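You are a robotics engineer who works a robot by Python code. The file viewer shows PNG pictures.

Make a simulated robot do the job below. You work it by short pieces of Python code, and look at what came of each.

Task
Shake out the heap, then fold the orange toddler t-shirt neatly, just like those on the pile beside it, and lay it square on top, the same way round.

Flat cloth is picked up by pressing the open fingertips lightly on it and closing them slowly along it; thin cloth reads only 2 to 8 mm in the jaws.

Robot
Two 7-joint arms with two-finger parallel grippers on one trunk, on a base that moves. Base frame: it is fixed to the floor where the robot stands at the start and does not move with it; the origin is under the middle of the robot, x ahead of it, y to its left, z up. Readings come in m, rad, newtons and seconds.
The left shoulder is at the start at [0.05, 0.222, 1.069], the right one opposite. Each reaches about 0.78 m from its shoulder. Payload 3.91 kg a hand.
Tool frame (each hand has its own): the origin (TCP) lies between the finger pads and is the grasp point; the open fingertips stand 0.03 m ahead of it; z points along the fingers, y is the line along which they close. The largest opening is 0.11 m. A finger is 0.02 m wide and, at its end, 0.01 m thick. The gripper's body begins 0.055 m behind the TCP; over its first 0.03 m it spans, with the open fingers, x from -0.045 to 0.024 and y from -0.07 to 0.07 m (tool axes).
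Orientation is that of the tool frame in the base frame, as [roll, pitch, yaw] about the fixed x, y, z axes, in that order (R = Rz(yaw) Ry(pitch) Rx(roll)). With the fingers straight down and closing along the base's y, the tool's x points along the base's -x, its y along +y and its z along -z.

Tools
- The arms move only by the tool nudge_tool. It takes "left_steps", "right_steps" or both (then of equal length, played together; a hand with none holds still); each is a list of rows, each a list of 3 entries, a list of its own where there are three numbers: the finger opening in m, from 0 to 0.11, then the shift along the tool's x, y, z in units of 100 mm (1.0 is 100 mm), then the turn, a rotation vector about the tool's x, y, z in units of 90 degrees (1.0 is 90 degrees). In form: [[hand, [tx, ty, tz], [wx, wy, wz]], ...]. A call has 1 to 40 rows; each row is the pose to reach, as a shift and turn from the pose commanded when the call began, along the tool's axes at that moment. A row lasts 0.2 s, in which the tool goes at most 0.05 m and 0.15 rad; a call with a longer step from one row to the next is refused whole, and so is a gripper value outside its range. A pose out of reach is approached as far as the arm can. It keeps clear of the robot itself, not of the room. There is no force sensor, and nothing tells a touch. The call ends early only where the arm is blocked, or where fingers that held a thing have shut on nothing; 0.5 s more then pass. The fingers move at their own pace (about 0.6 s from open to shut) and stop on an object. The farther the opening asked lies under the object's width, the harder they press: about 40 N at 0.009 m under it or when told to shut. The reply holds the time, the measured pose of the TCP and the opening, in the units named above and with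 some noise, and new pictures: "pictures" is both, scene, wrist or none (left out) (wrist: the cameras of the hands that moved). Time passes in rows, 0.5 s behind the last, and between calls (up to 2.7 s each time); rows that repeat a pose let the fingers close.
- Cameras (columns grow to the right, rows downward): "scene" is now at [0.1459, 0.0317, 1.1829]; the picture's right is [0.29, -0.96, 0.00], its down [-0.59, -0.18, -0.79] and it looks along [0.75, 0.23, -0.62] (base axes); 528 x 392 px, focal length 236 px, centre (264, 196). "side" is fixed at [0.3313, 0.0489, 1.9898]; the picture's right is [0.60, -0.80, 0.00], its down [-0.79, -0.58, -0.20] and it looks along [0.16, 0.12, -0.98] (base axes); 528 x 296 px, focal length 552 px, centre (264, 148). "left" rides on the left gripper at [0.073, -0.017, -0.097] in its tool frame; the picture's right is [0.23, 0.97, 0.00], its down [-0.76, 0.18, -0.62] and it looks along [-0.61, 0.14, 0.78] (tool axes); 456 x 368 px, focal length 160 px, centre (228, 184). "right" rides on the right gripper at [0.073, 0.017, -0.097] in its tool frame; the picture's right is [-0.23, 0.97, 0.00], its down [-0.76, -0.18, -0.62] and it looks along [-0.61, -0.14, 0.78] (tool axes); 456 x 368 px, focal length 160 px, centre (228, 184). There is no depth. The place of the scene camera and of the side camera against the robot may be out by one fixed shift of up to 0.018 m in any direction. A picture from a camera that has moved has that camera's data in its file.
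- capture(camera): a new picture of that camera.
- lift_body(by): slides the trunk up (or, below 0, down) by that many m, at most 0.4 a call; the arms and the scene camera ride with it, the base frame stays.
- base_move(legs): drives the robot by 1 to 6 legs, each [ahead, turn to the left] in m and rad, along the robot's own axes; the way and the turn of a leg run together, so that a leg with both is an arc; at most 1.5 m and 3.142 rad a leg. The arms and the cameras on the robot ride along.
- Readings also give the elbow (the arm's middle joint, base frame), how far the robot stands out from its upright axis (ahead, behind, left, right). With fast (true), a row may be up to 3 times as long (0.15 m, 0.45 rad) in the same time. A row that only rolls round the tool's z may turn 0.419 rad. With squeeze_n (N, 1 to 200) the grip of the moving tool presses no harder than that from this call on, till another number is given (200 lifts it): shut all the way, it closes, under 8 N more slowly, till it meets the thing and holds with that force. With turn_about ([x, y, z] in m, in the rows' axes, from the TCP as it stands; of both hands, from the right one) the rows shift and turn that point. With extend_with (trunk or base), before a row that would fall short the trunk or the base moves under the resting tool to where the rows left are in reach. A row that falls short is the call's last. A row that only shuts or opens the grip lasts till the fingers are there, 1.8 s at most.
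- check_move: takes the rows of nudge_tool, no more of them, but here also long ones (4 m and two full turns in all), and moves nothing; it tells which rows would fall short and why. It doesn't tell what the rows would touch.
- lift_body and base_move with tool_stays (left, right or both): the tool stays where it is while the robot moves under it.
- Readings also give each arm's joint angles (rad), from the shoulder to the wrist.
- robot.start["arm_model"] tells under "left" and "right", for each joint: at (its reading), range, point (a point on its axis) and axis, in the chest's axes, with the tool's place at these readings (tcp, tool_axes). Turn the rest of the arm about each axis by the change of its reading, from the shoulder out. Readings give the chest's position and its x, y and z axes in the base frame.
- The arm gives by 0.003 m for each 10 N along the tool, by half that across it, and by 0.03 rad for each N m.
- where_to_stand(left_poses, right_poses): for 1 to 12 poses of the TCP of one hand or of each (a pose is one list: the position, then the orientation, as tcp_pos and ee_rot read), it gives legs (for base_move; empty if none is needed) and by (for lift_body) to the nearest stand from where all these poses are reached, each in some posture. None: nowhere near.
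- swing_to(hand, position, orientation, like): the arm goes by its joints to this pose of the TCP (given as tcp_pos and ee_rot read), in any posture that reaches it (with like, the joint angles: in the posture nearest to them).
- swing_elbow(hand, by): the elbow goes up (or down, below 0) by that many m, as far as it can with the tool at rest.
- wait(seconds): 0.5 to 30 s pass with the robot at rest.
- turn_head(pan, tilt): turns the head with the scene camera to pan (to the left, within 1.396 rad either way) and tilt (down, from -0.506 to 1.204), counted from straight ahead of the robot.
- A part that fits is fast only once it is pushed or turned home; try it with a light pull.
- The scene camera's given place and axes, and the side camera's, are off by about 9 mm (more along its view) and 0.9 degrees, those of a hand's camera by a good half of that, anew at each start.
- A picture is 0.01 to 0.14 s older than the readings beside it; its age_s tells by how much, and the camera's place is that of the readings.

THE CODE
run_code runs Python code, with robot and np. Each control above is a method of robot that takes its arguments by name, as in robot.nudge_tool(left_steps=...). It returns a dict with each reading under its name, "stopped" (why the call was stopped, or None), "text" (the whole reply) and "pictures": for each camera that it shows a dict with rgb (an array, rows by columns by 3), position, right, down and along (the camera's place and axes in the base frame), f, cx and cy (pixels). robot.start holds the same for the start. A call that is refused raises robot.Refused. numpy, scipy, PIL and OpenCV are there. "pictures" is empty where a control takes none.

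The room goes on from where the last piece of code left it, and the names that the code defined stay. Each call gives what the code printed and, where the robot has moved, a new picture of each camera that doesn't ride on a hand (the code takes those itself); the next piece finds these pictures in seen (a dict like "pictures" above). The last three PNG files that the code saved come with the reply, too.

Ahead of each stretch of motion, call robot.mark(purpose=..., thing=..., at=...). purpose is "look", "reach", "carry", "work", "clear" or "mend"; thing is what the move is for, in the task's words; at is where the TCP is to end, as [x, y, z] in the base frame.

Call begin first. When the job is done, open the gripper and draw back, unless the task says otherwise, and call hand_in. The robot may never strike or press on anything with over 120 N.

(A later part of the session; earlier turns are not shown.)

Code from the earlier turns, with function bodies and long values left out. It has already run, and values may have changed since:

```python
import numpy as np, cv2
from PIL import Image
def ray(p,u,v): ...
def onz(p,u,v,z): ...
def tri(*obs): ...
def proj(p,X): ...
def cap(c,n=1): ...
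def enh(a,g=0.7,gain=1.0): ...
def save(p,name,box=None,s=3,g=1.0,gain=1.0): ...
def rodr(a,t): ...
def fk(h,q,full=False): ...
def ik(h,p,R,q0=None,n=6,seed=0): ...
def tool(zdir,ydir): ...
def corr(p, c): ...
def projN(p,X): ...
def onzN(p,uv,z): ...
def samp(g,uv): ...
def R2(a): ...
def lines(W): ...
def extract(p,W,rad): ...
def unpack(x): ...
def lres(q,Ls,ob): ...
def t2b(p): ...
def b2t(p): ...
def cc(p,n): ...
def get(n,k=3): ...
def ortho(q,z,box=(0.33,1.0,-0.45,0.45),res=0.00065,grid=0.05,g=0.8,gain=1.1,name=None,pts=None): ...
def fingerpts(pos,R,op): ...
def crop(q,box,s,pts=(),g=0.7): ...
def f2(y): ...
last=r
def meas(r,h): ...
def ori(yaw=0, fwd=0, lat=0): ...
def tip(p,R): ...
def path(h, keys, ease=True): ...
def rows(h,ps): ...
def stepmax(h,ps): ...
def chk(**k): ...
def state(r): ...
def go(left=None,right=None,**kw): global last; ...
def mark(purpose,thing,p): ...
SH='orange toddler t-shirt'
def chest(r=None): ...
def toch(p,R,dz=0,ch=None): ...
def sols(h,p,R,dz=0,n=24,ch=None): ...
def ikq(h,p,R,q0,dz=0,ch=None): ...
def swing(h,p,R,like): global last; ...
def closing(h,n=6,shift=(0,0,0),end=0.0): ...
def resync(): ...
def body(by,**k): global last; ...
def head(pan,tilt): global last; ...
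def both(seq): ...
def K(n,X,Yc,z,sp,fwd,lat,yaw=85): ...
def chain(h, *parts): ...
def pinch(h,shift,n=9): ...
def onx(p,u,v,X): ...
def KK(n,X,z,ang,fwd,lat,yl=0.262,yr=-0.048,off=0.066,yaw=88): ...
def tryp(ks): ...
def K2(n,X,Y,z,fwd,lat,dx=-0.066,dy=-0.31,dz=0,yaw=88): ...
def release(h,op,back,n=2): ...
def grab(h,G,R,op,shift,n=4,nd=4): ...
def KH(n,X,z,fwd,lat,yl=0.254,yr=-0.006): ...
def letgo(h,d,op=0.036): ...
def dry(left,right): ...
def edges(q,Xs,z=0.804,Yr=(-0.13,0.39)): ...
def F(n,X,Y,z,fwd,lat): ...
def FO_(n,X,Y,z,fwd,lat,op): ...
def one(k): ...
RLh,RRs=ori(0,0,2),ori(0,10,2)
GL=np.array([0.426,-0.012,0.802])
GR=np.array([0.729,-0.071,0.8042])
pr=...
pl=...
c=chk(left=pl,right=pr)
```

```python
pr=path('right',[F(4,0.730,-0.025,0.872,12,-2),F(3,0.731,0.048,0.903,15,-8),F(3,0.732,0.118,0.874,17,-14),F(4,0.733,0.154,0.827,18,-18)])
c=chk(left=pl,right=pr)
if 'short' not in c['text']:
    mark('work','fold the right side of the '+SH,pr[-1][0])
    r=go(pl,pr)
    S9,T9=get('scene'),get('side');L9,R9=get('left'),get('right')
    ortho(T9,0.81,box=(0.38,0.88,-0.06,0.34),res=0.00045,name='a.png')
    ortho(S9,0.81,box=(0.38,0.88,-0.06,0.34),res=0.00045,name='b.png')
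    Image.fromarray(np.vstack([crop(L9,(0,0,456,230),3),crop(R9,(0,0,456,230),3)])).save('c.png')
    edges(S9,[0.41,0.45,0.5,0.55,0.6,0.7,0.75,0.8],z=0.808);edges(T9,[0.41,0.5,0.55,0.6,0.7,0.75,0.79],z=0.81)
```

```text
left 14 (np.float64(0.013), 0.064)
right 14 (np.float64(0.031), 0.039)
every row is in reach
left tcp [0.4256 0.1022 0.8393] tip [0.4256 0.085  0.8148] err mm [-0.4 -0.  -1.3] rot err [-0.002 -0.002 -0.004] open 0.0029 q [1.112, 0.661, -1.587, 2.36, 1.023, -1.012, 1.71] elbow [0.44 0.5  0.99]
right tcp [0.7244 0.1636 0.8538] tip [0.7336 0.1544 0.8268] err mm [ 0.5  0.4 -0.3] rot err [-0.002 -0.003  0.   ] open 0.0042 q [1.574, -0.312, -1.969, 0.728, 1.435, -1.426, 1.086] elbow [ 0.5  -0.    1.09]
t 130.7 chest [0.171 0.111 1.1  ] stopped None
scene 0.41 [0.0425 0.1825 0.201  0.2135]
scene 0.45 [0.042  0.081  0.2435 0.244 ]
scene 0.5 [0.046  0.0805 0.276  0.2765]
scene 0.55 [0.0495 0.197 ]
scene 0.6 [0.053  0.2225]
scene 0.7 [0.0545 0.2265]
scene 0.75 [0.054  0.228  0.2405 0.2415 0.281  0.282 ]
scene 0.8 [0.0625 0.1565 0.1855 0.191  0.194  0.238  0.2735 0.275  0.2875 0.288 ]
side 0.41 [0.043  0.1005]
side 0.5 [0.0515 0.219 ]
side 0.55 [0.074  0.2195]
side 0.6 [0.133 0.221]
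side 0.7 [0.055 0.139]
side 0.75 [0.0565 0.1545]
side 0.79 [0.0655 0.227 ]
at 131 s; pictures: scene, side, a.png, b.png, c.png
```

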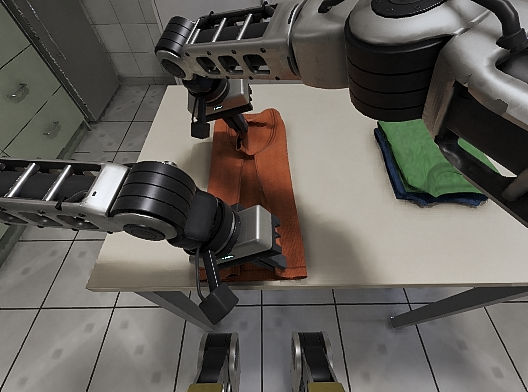

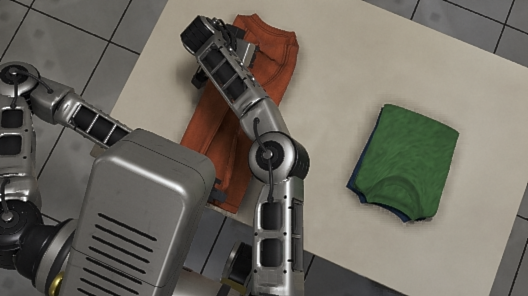

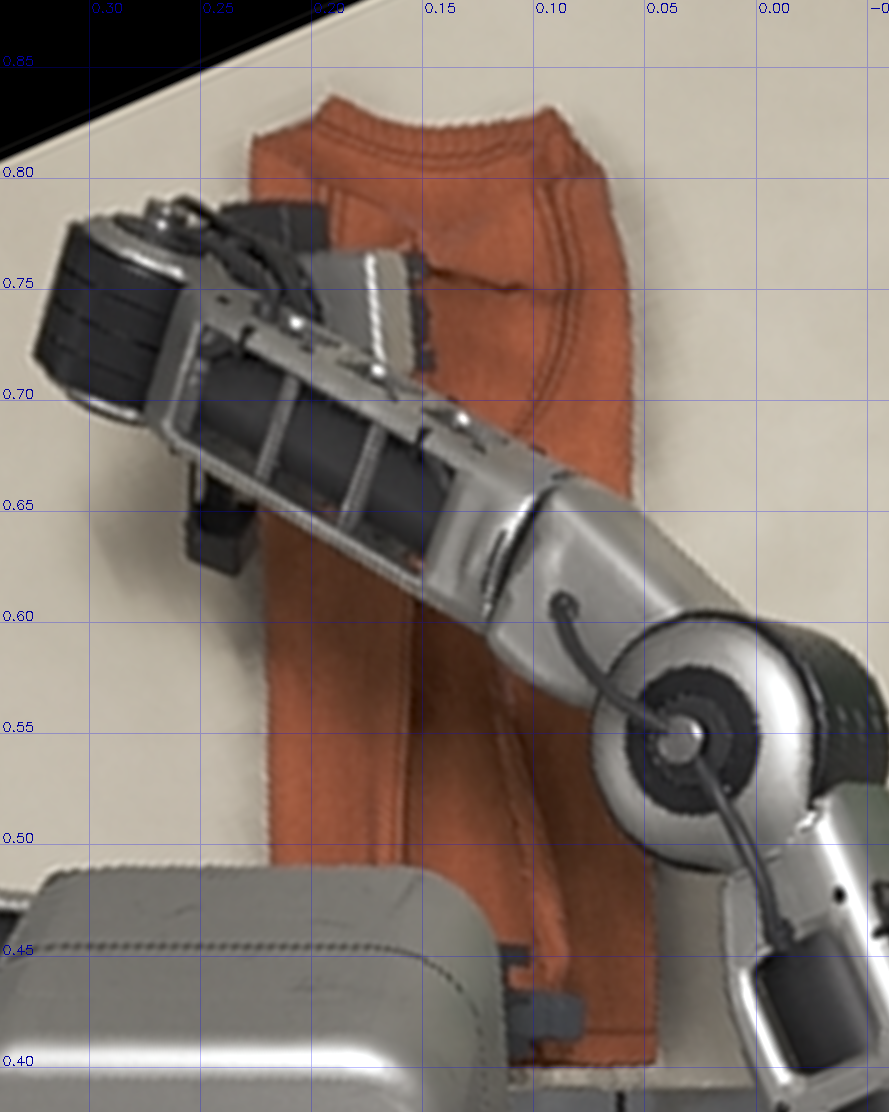

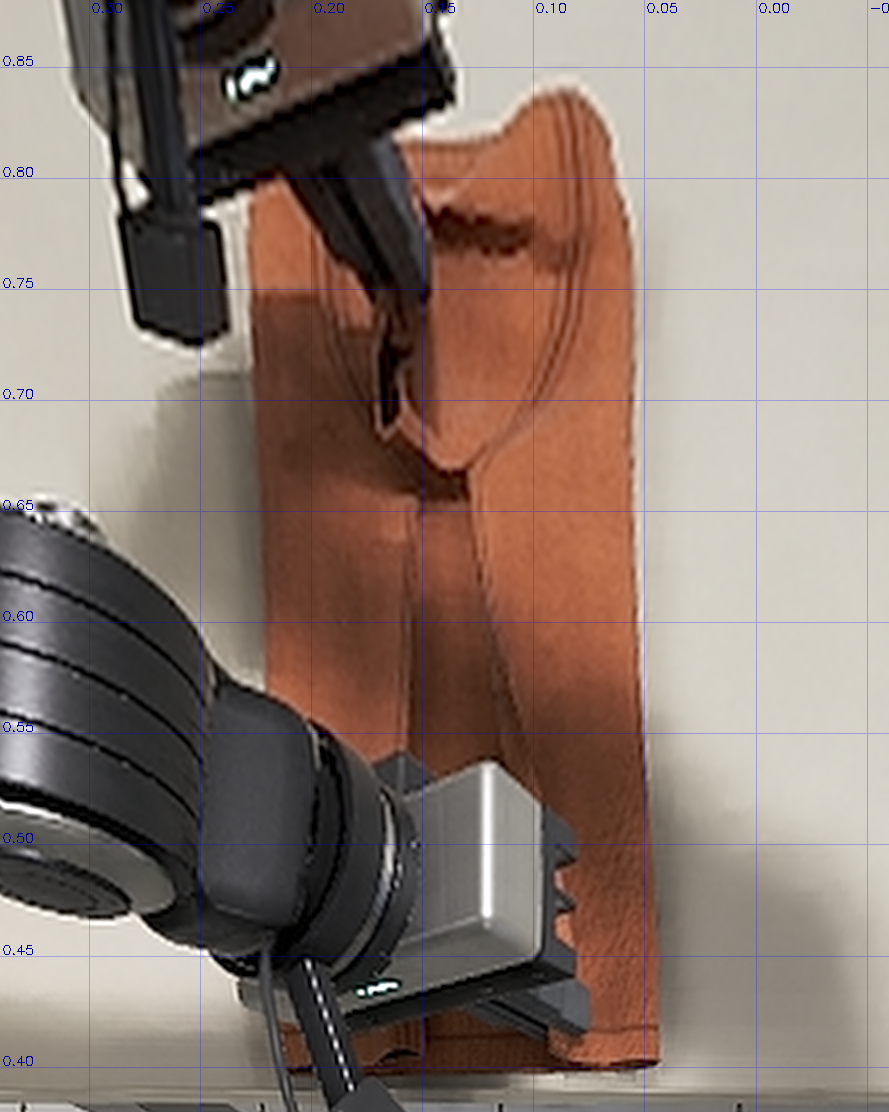

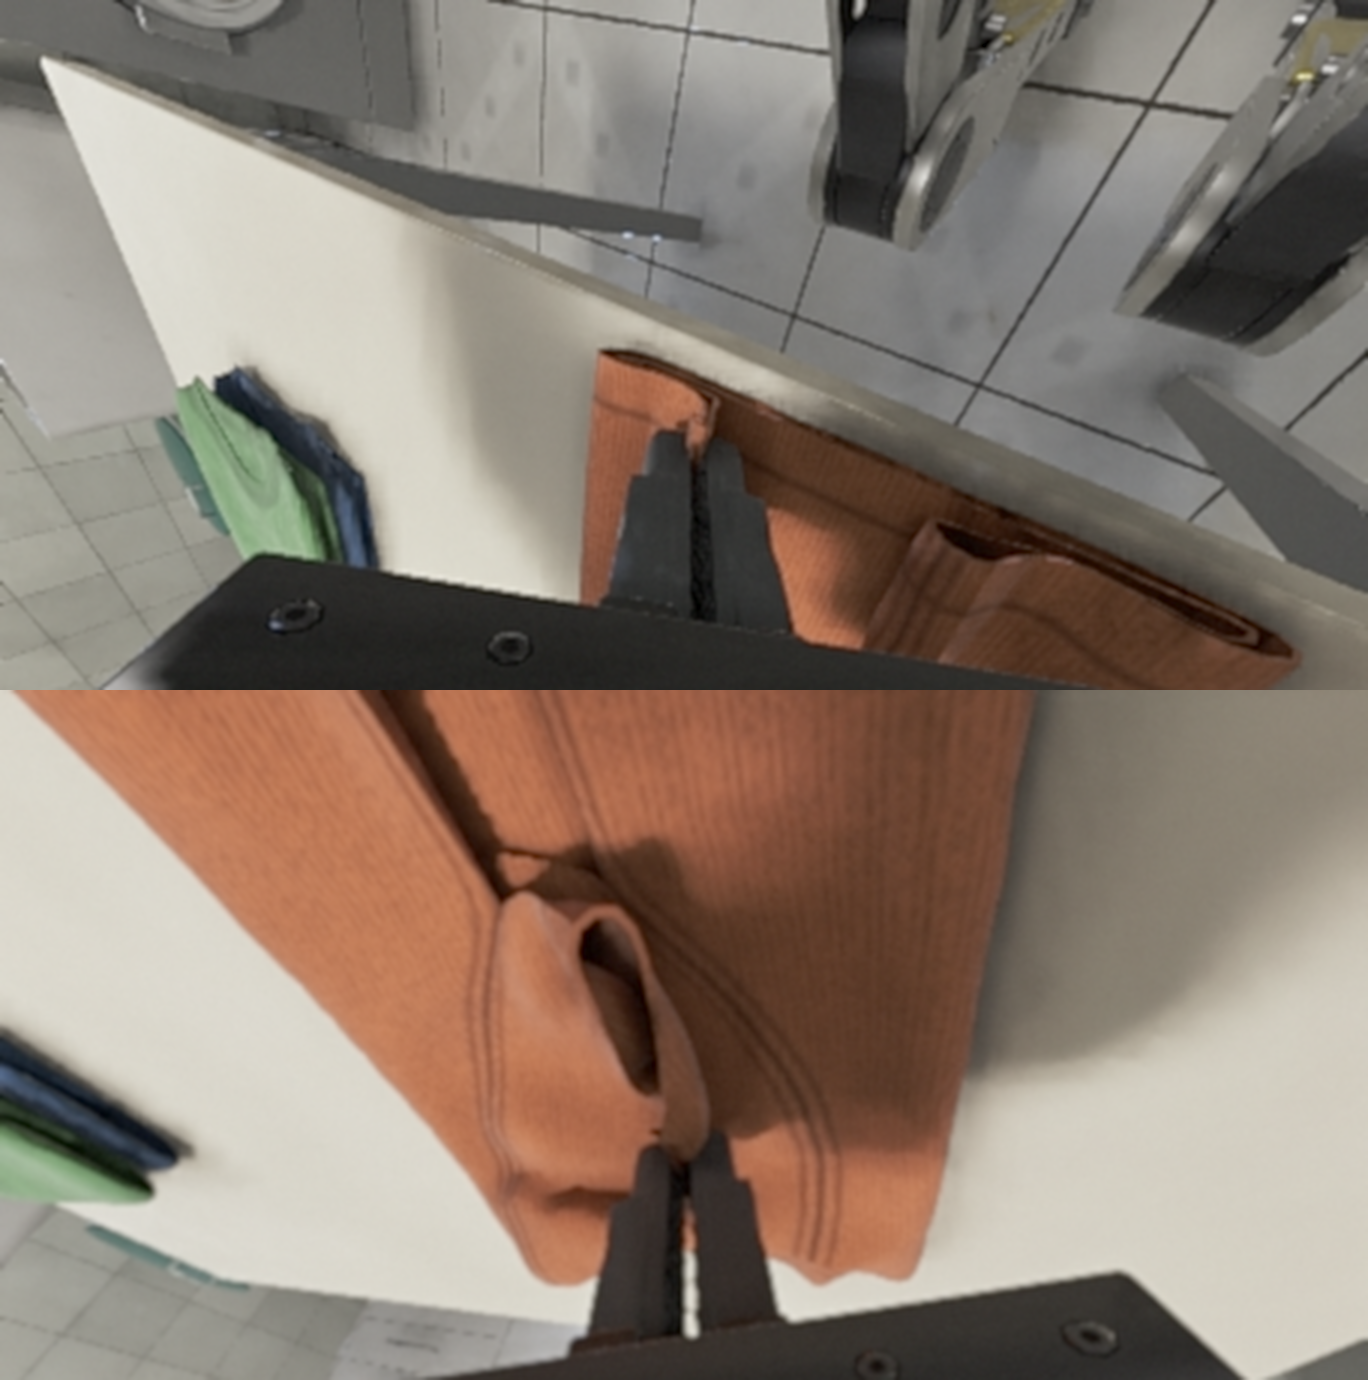

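```python
def FY(n,X,Y,z,yaw,fwd,lat,op): R=ori(yaw,fwd,lat);return (n,tip([X,Y,z],R),R,op)
pr=chain('right',lambda:one(FO_(1,0.733,0.150,0.824,17,-15,0))+one(FO_(1,0.733,0.152,0.825,16,-12,0.024))+one(FO_(1,0.732,0.157,0.825,15,-8,0.024)),
  lambda:path('right',[FO_(6,0.724,0.222,0.8245,12,12,0.024),FY(3,0.722,0.215,0.88,15,12,14,0.03),FY(8,0.745,0.06,0.90,90,6,14,0.04)]))
pl=chain('left',lambda:one(FO_(1,0.426,0.088,0.817,0,-35,0))+one(FO_(1,0.426,0.090,0.821,0,-33,0.024))+one(FO_(1,0.426,0.094,0.821,0,-31,0.024)),
  lambda:path('left',[FO_(6,0.427,0.128,0.823,0,-16,0.024),FO_(3,0.435,0.135,0.86,0,-12,0.04),FO_(8,0.48,0.132,0.85,0,0,0.085)]))
c=chk(left=pl,right=pr)
if 'short' not in c['text']:
    mark('clear',SH+' (right side fold)',pr[-1][0])
    r=go(pl,pr)
    S9,T9=get('scene'),get('side');L9,R9=get('left'),get('right')
    ortho(T9,0.81,box=(0.38,0.88,-0.06,0.34),res=0.00045,name='a.png')
    ortho(S9,0.81,box=(0.38,0.88,-0.06,0.34),res=0.00045,name='b.png')
    Image.fromarray(np.vstack([crop(L9,(0,0,456,230),3),crop(R9,(0,0,456,230),3)])).save('c.png')
```

```text
left 20 (np.float64(0.018), 0.049)
right 20 (np.float64(0.029), 0.177)
every row is in reach
Traceback (most recent call last):
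  File "code57", line 10, in <module>
    r=go(pl,pr)
  File "code15", line 42, in go
    r=robot.nudge_tool(**{h+'_steps':rows(h,k[h]) for h in k},**kw);last=r
Refused: row 13 steps farther than a row can; nothing moved
at 131 s; pictures: scene, side
```

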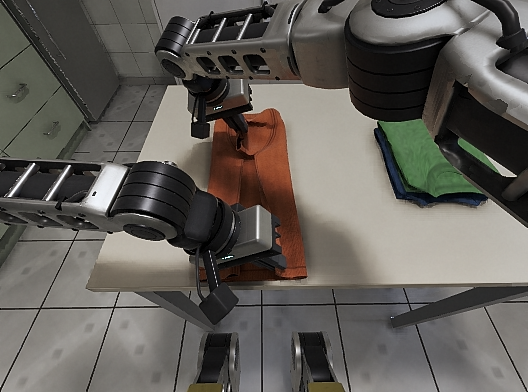

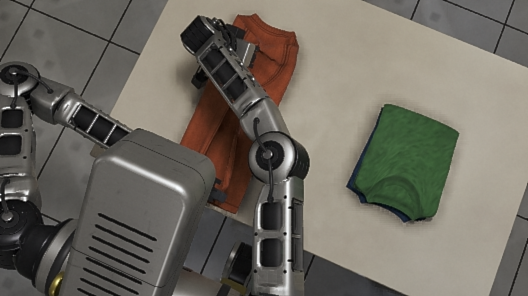

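```python
pr=chain('right',lambda:one(FO_(1,0.733,0.150,0.824,17,-15,0))+one(FO_(1,0.733,0.152,0.825,16,-12,0.024))+one(FO_(1,0.732,0.157,0.825,15,-8,0.024)),
  lambda:path('right',[FO_(6,0.724,0.222,0.8245,12,12,0.024),FY(3,0.722,0.215,0.88,20,12,14,0.03),FY(10,0.745,0.06,0.90,90,6,14,0.04)]))
pl=chain('left',lambda:one(FO_(1,0.426,0.088,0.817,0,-35,0))+one(FO_(1,0.426,0.090,0.821,0,-33,0.024))+one(FO_(1,0.426,0.094,0.821,0,-31,0.024)),
  lambda:path('left',[FO_(6,0.427,0.128,0.823,0,-16,0.024),FO_(3,0.435,0.135,0.86,0,-12,0.04),FO_(10,0.48,0.132,0.85,0,0,0.085)]))
c=chk(left=pl,right=pr)
if 'short' not in c['text']:
    mark('clear',SH+' (right side fold)',pr[-1][0])
    r=go(pl,pr)
    S9,T9=get('scene'),get('side');L9,R9=get('left'),get('right')
    ortho(T9,0.81,box=(0.38,0.88,-0.06,0.34),res=0.00045,name='a.png')
    ortho(S9,0.81,box=(0.38,0.88,-0.06,0.34),res=0.00045,name='b.png')
    Image.fromarray(np.vstack([crop(L9,(0,0,456,230),3),crop(R9,(0,0,456,230),3)])).save('c.png')
```

```text
left 22 (np.float64(0.018), 0.049)
right 22 (np.float64(0.026), 0.13)
every row is in reach
left tcp [0.4799 0.1319 0.8794] tip [0.4798 0.1318 0.8494] err mm [-0.1 -0.1 -0.6] rot err [-0.002  0.003 -0.004] open 0.0861 q [1.47, 0.365, -1.578, 2.087, 1.471, -1.578, 1.721] elbow [0.5  0.42 1.07]
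right tcp [0.7413 0.0523 0.9279] tip [0.7446 0.0596 0.899 ] err mm [-0.5 -0.4 -1. ] rot err [ 0.002 -0.005  0.001] open 0.0389 q [1.63, 0.326, -1.63, 1.141, 1.731, -1.304, -0.775] elbow [ 0.51 -0.19  1.11]
t 135.7 chest [0.171 0.111 1.098] stopped None
at 136 s; pictures: scene, side, a.png, b.png, c.png
```

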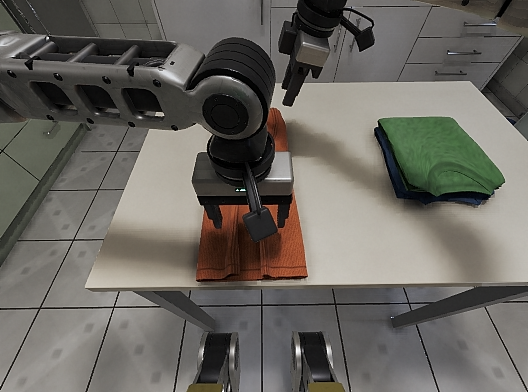

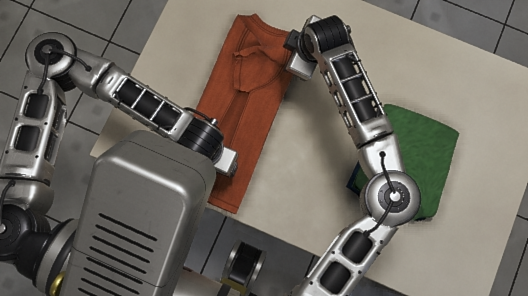

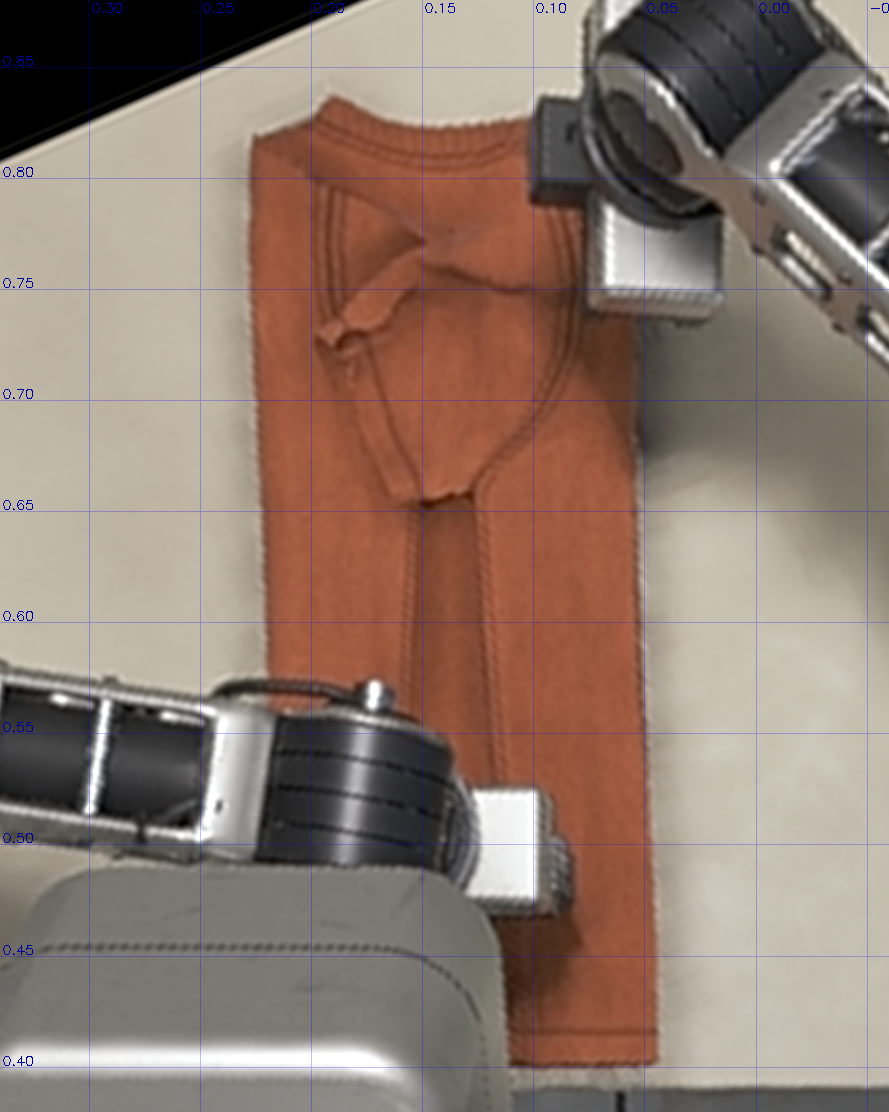

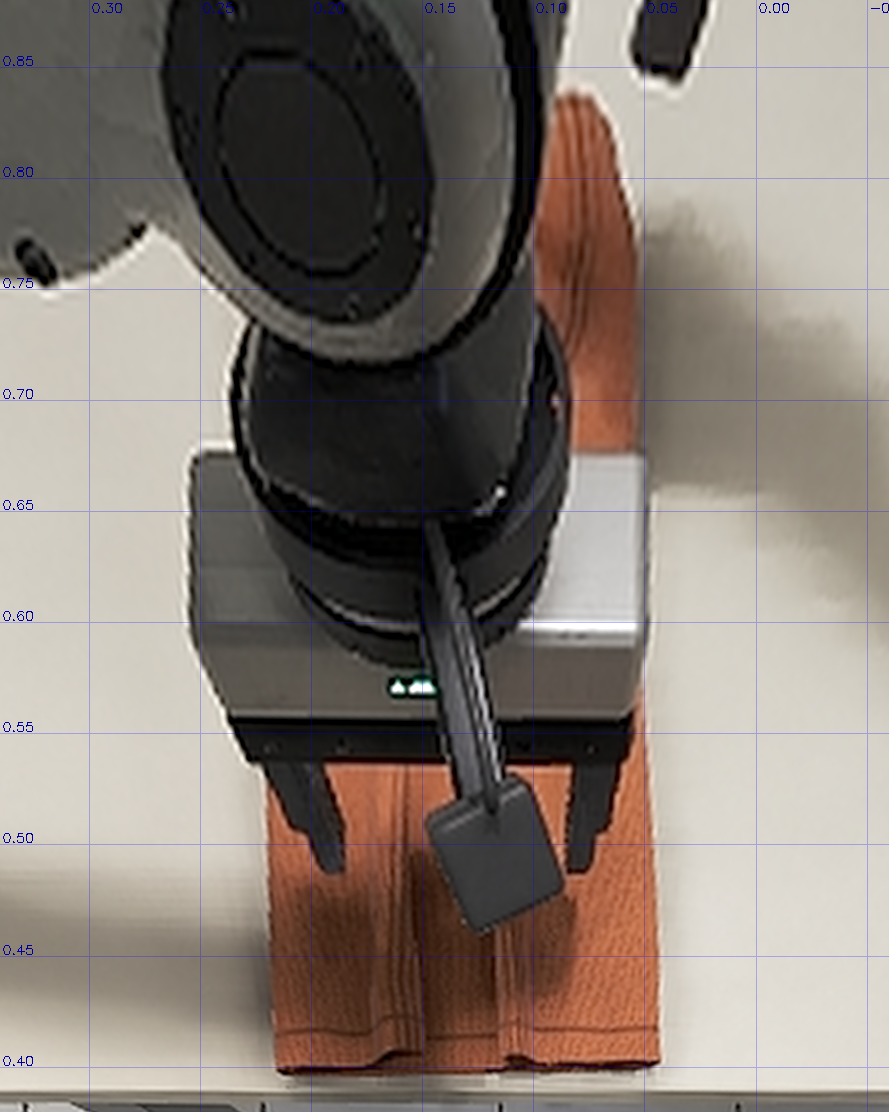

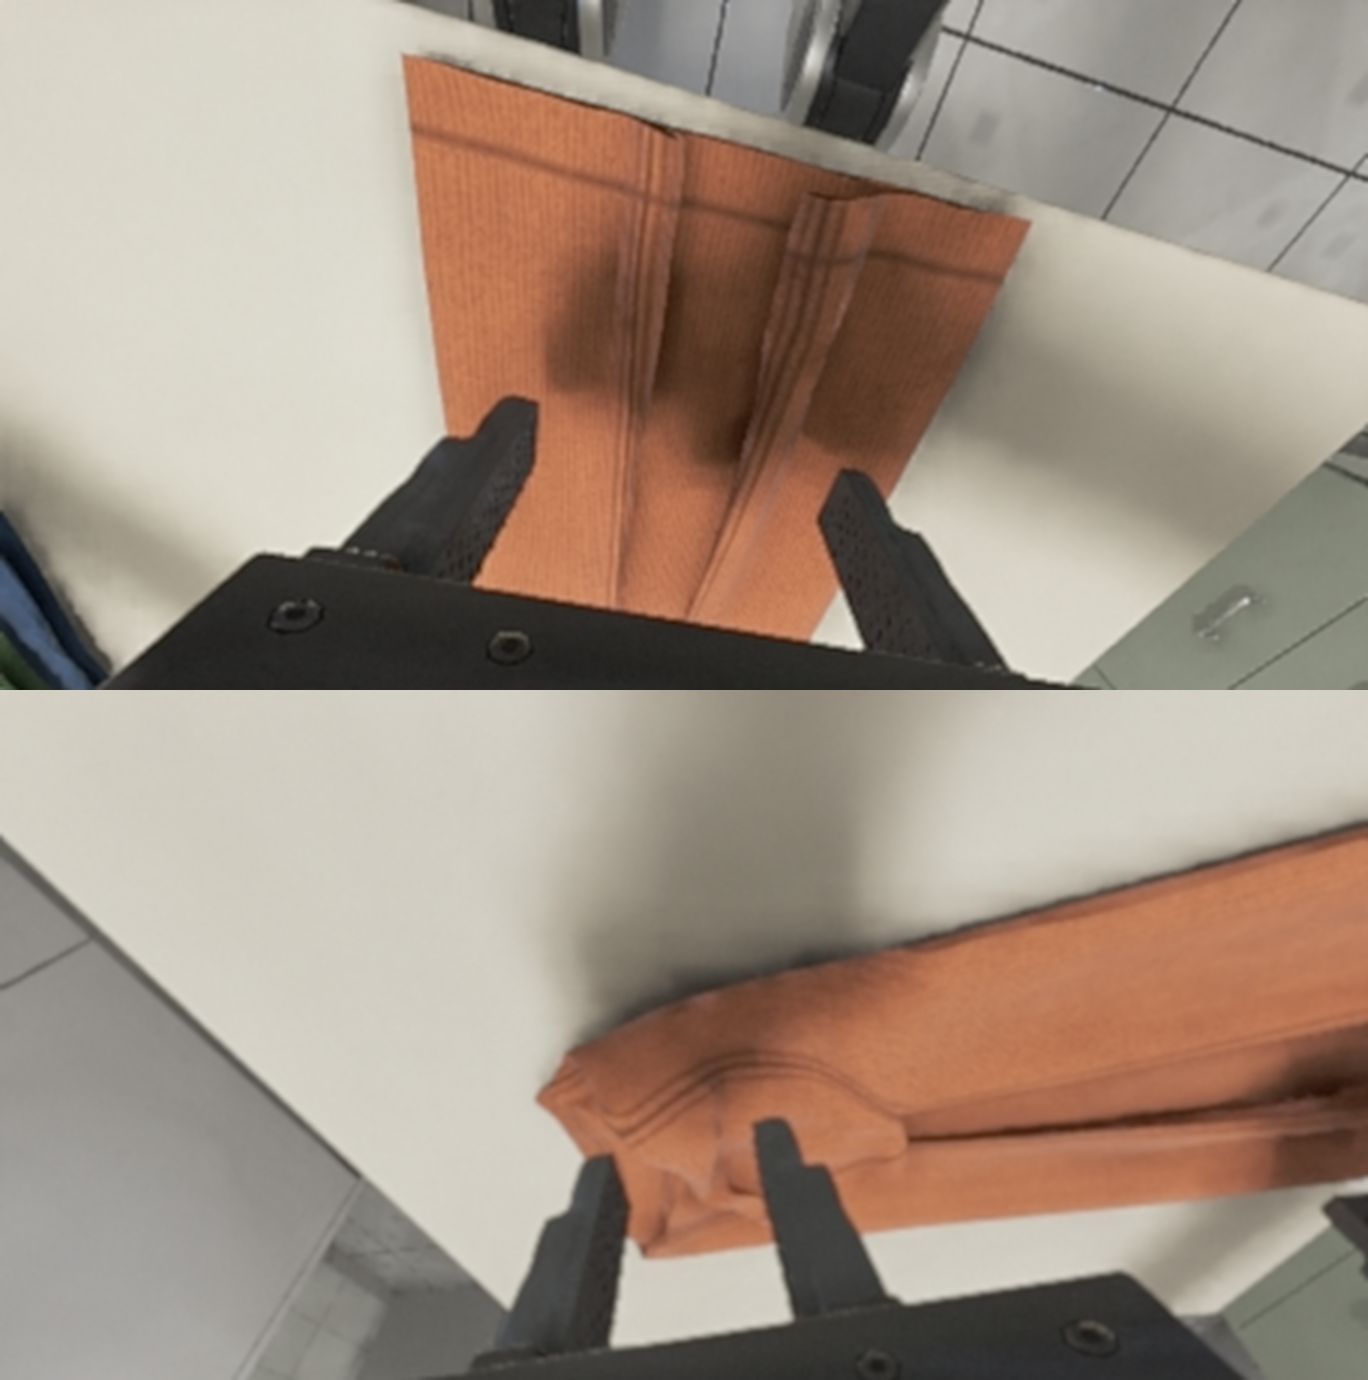

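```python
pl=chain('left',lambda:path('left',[FO_(4,0.48,0.131,0.8036,0,0,0.085)]),lambda:path('left',[FO_(6,0.438,0.131,0.8036,0,0,0.085)]))
c=chk(left=pl)
if 'short' not in c['text']:
    mark('work',SH+' (slide the strip toward the edge)',pl[-1][0])
    r=go(pl)
    S9,T9=get('scene'),get('side');L9=get('left')
    ortho(T9,0.81,box=(0.33,0.85,-0.02,0.30),res=0.00045,name='a.png')
    ortho(L9,0.805,box=(0.33,0.50,0.0,0.26),res=0.00025,grid=0.02,name='b.png')
```

```text
left 10 (np.float64(0.015), 0.0)
every row is in reach
left tcp [0.4394 0.1301 0.8344] tip [0.4394 0.1301 0.8044] err mm [ 1.4 -0.9  0.8] rot err [-0.002 -0.002 -0.002] open 0.0851 q [1.365, 0.337, -1.67, 2.182, 1.312, -1.545, 1.857] elbow [0.5  0.41 1.04]
right tcp [0.7412 0.0524 0.9278] tip [0.7445 0.0597 0.8989] err mm [-0.6 -0.4 -1.1] rot err [ 0.002 -0.005 -0.   ] open 0.0389 q [1.63, 0.326, -1.63, 1.141, 1.731, -1.304, -0.773] elbow [ 0.51 -0.19  1.11]
t 138.2 chest [0.171 0.111 1.098] stopped None
at 139 s; pictures: scene, side, a.png, b.png
```

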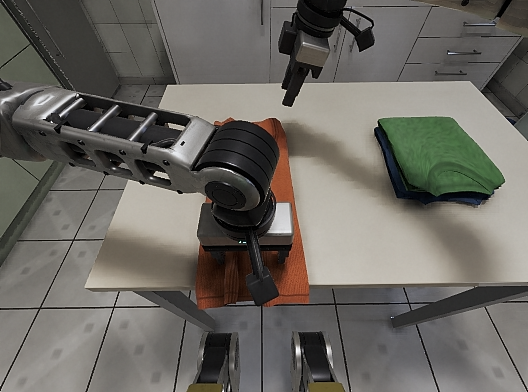

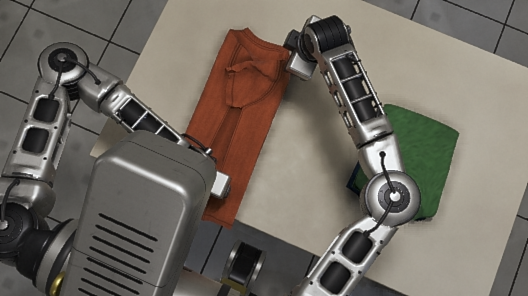

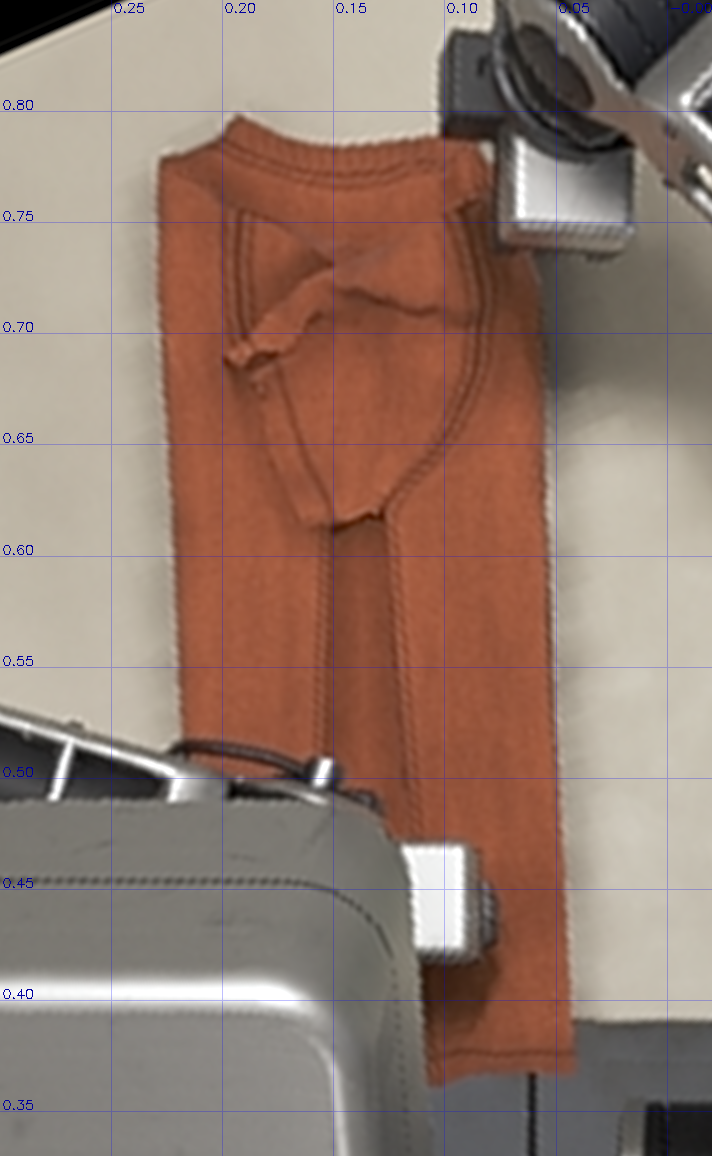

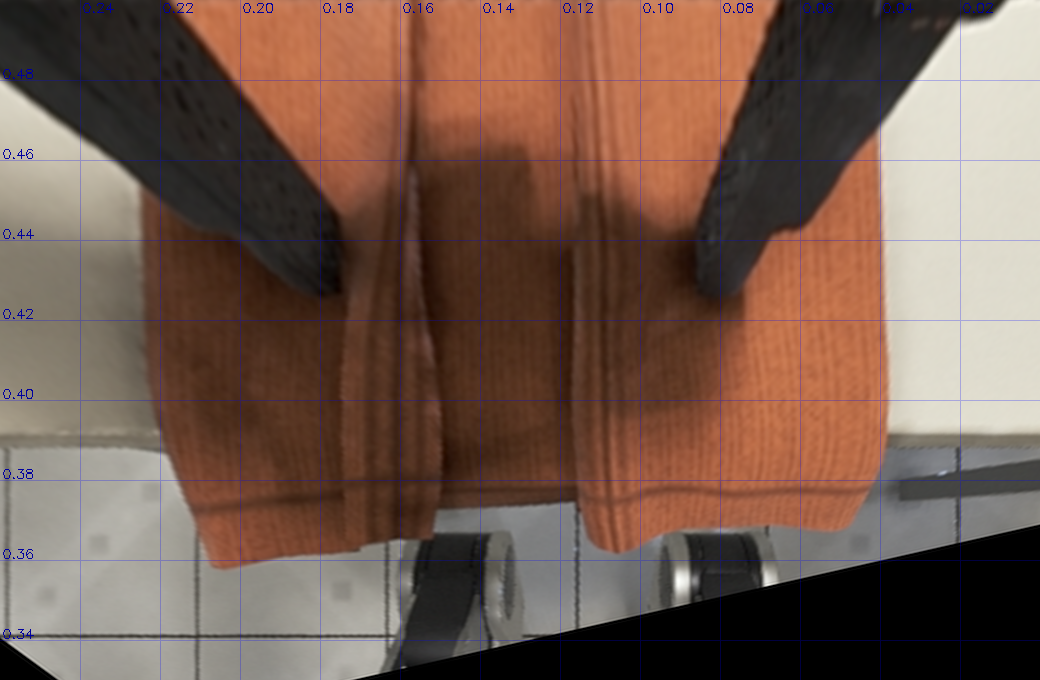

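```python
pl=path('left',[FY(3,0.45,0.14,0.865,-8,0,-2,0.08),FY(6,0.62,0.20,0.895,-52,0,-10,0.06),FY(6,0.762,0.215,0.872,-90,0,-14,0.046)])
c=chk(left=pl)
if 'short' not in c['text']:
    mark('reach',SH+' (shoulder corners)',pl[-1][0])
    r=go(pl)
    S9,T9=get('scene'),get('side');L9,R9=get('left'),get('right')
    Image.fromarray(np.hstack([ortho(L9,0.808,box=(0.66,0.83,0.13,0.27),res=0.0002,grid=0.02),ortho(R9,0.812,box=(0.66,0.83,0.01,0.15),res=0.0002,grid=0.02)])).save('a.png')
    save(S9,'b.png',(180,100,330,320),5,0.7)
    Image.fromarray(np.hstack([crop(L9,(130,60,330,230),3.5),crop(R9,(130,60,330,230),3.5)])).save('c.png')
```

```text
left 15 (np.float64(0.038), 0.13)
every row is in reach
left tcp [0.7617 0.2218 0.8994] tip [0.7617 0.2145 0.8703] err mm [-0.3 -0.4 -1.7] rot err [-0.002  0.002 -0.001] open 0.047 q [1.47, 0.318, -1.396, 0.897, 1.614, -1.492, -1.005] elbow [0.51 0.41 1.07]
right tcp [0.7413 0.0526 0.9281] tip [0.7446 0.06   0.8992] err mm [-0.6 -0.1 -0.8] rot err [ 0.002 -0.005 -0.   ] open 0.0389 q [1.63, 0.326, -1.632, 1.141, 1.731, -1.304, -0.773] elbow [ 0.51 -0.19  1.11]
t 142.0 chest [0.171 0.111 1.098] stopped None
at 142 s; pictures: scene, side, a.png, b.png, c.png
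```

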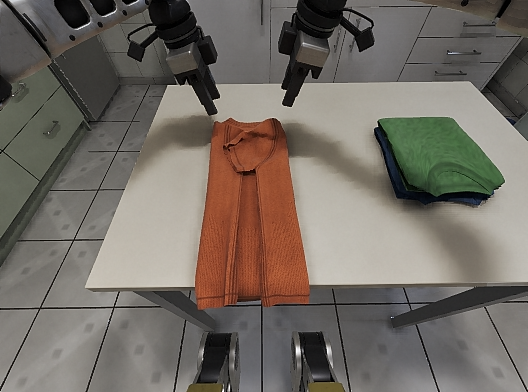

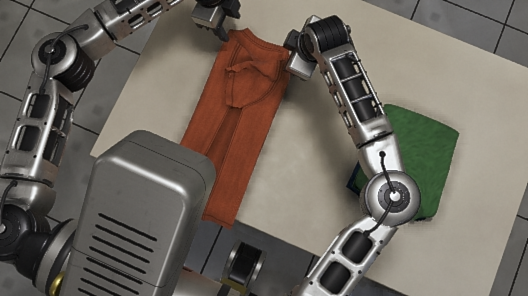

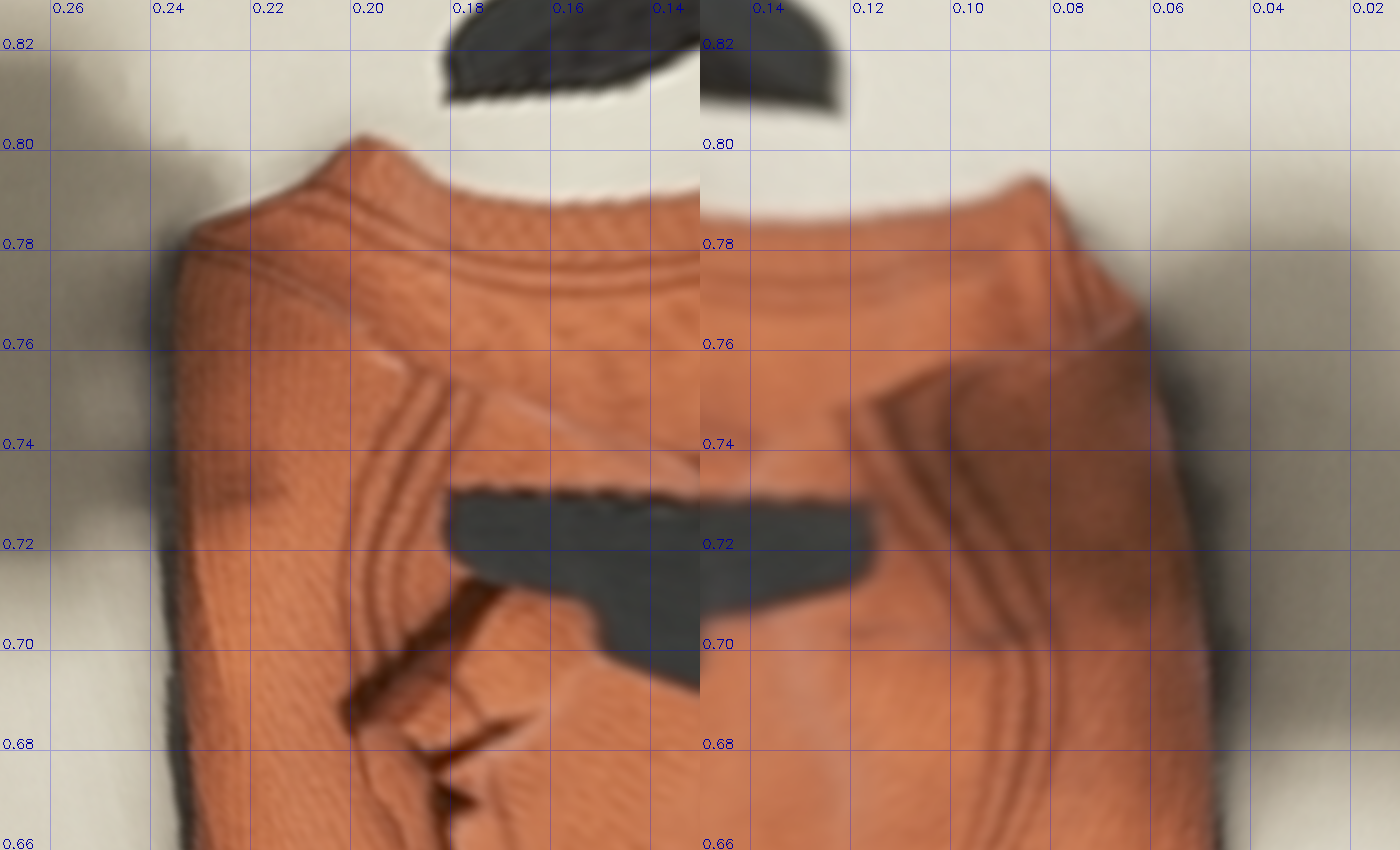

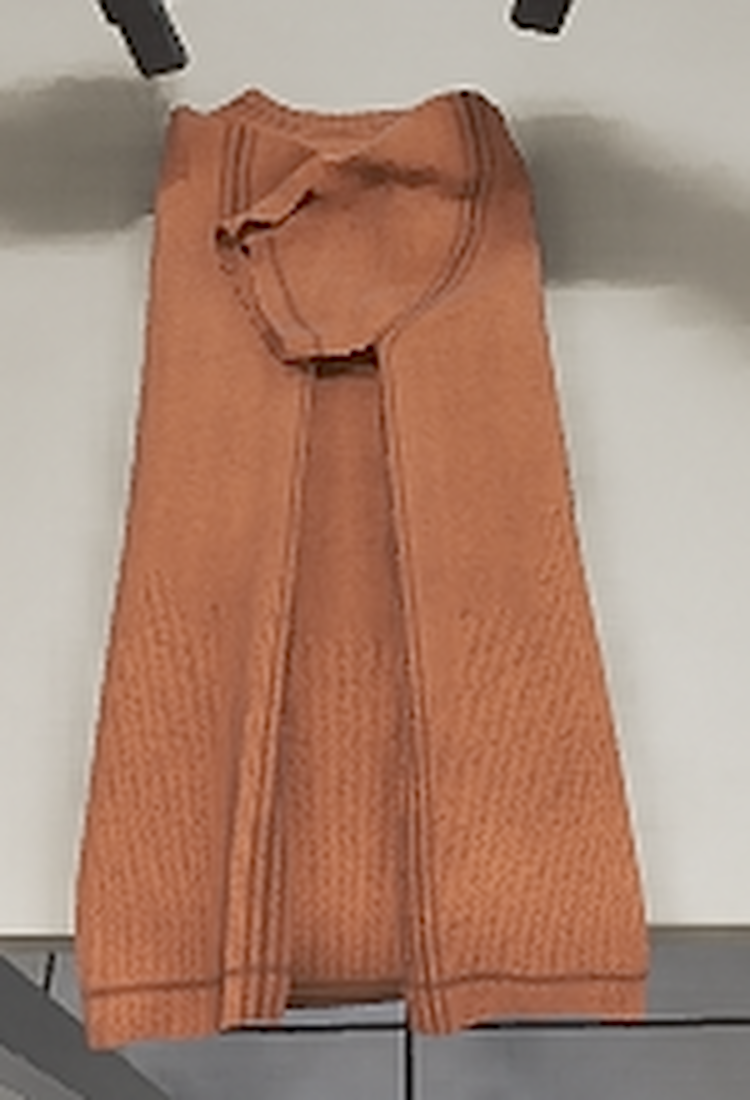

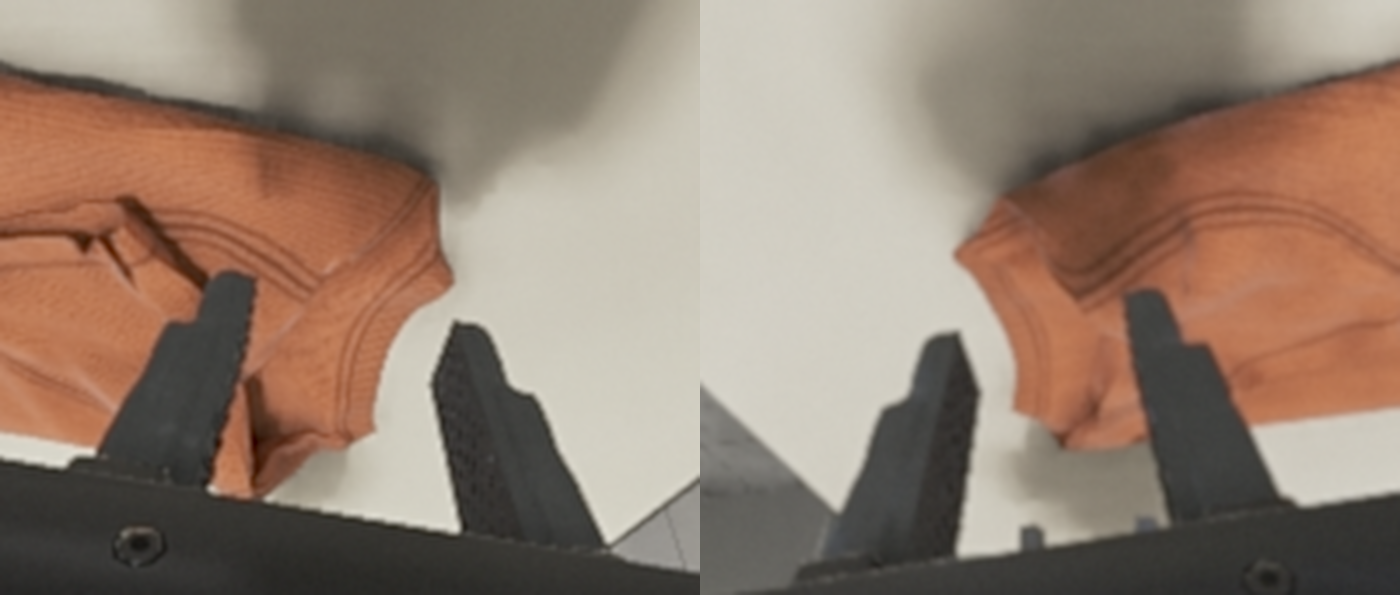

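```python
for f in (-6,-4,-2,0):
    RLc,RRc=ori(-88,f,-13),ori(92,f,17)
    GL=np.array([0.7745,0.211,0.8062]);GR=np.array([0.766,0.077,0.8066])
    pl=grab('left',GL,RLc,0.05,[-0.02,0,0],n=4,nd=5);pr=grab('right',GR,RRc,0.05,[-0.019,0,0],n=4,nd=5)
    print(f);c=chk(left=pl,right=pr)
    if 'short' not in c['text']: break
```

```text
-6
left 10 (np.float64(0.018), 0.031)
right 10 (np.float64(0.027), 0.057)
every row is in reach
at 142 s; pictures: scene, side
```

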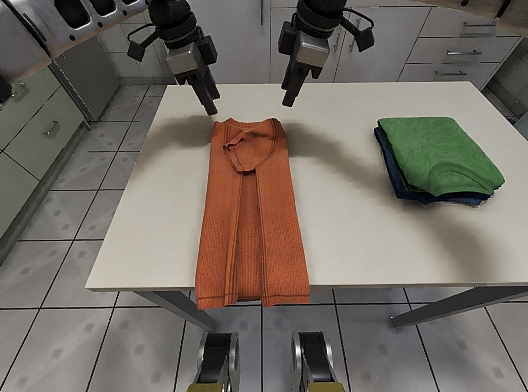

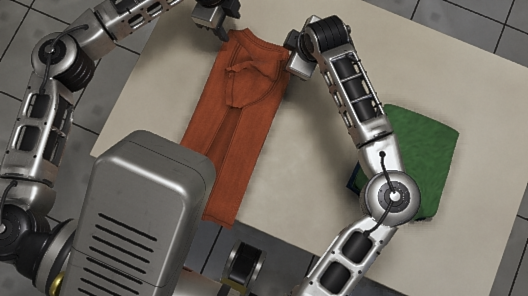

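```python
for f in (-6,-5,-4,-3,-2):
    out=[]
    for h,G,R in(('left',GL,ori(-88,f,-14)),('right',GR,ori(92,f,17))):
        q,e=ikq(h,tip(G,R),R,last[h+'_joint angles']);out.append((round(q[3],2),round(e,4)))
    print(f,out)
```

```text
-6 [(np.float64(0.29), np.float64(0.0001)), (np.float64(0.16), np.float64(0.0007))]
-5 [(np.float64(0.41), np.float64(0.0)), (np.float64(0.33), np.float64(0.0001))]
-4 [(np.float64(0.49), np.float64(0.0)), (np.float64(0.43), np.float64(0.0))]
-3 [(np.float64(0.56), np.float64(0.0)), (np.float64(0.51), np.float64(0.0))]
-2 [(np.float64(0.61), np.float64(0.0)), (np.float64(0.57), np.float64(0.0))]
at 142 s; pictures: none, as the robot has not moved
```

```python
RLc,RRc=ori(-88,-5,-14),ori(92,-5,17)
GL=np.array([0.7745,0.211,0.8046]);GR=np.array([0.766,0.077,0.805])
pl=grab('left',GL,RLc,0.05,[-0.02,0,0.0008],n=4,nd=5);pr=grab('right',GR,RRc,0.05,[-0.019,0,0.0008],n=4,nd=5)
mark('reach',SH+' (pinch shoulder corners)',pl[-1][0])
r=go(pl,pr,squeeze_n=18)
S9,T9=get('scene'),get('side');L9,R9=get('left'),get('right')
Image.fromarray(np.hstack([crop(L9,(130,60,330,230),3.5),crop(R9,(130,60,330,230),3.5)])).save('c.png')
save(S9,'b.png',(180,80,330,320),4.5,0.7)
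```

```text
left tcp [0.7567 0.2178 0.8337] tip [0.7541 0.2105 0.8047] err mm [-0.4 -0.5 -0.4] rot err [-0.    -0.    -0.002] open 0.026 q [1.375, 0.227, -1.433, 0.714, 1.634, -1.456, -1.079] elbow [0.51 0.38 1.04]
right tcp [0.7491 0.068  0.8338] tip [0.7467 0.0768 0.8052] err mm [-0.5 -0.2 -0.3] rot err [ 0.001 -0.005 -0.001] open 0.025 q [1.417, 0.113, -1.571, 0.686, 1.787, -1.356, -1.082] elbow [ 0.51 -0.13  1.05]
t 144.4 chest [0.17  0.111 1.099] stopped None
at 146 s; pictures: scene, side, c.png, b.png
```

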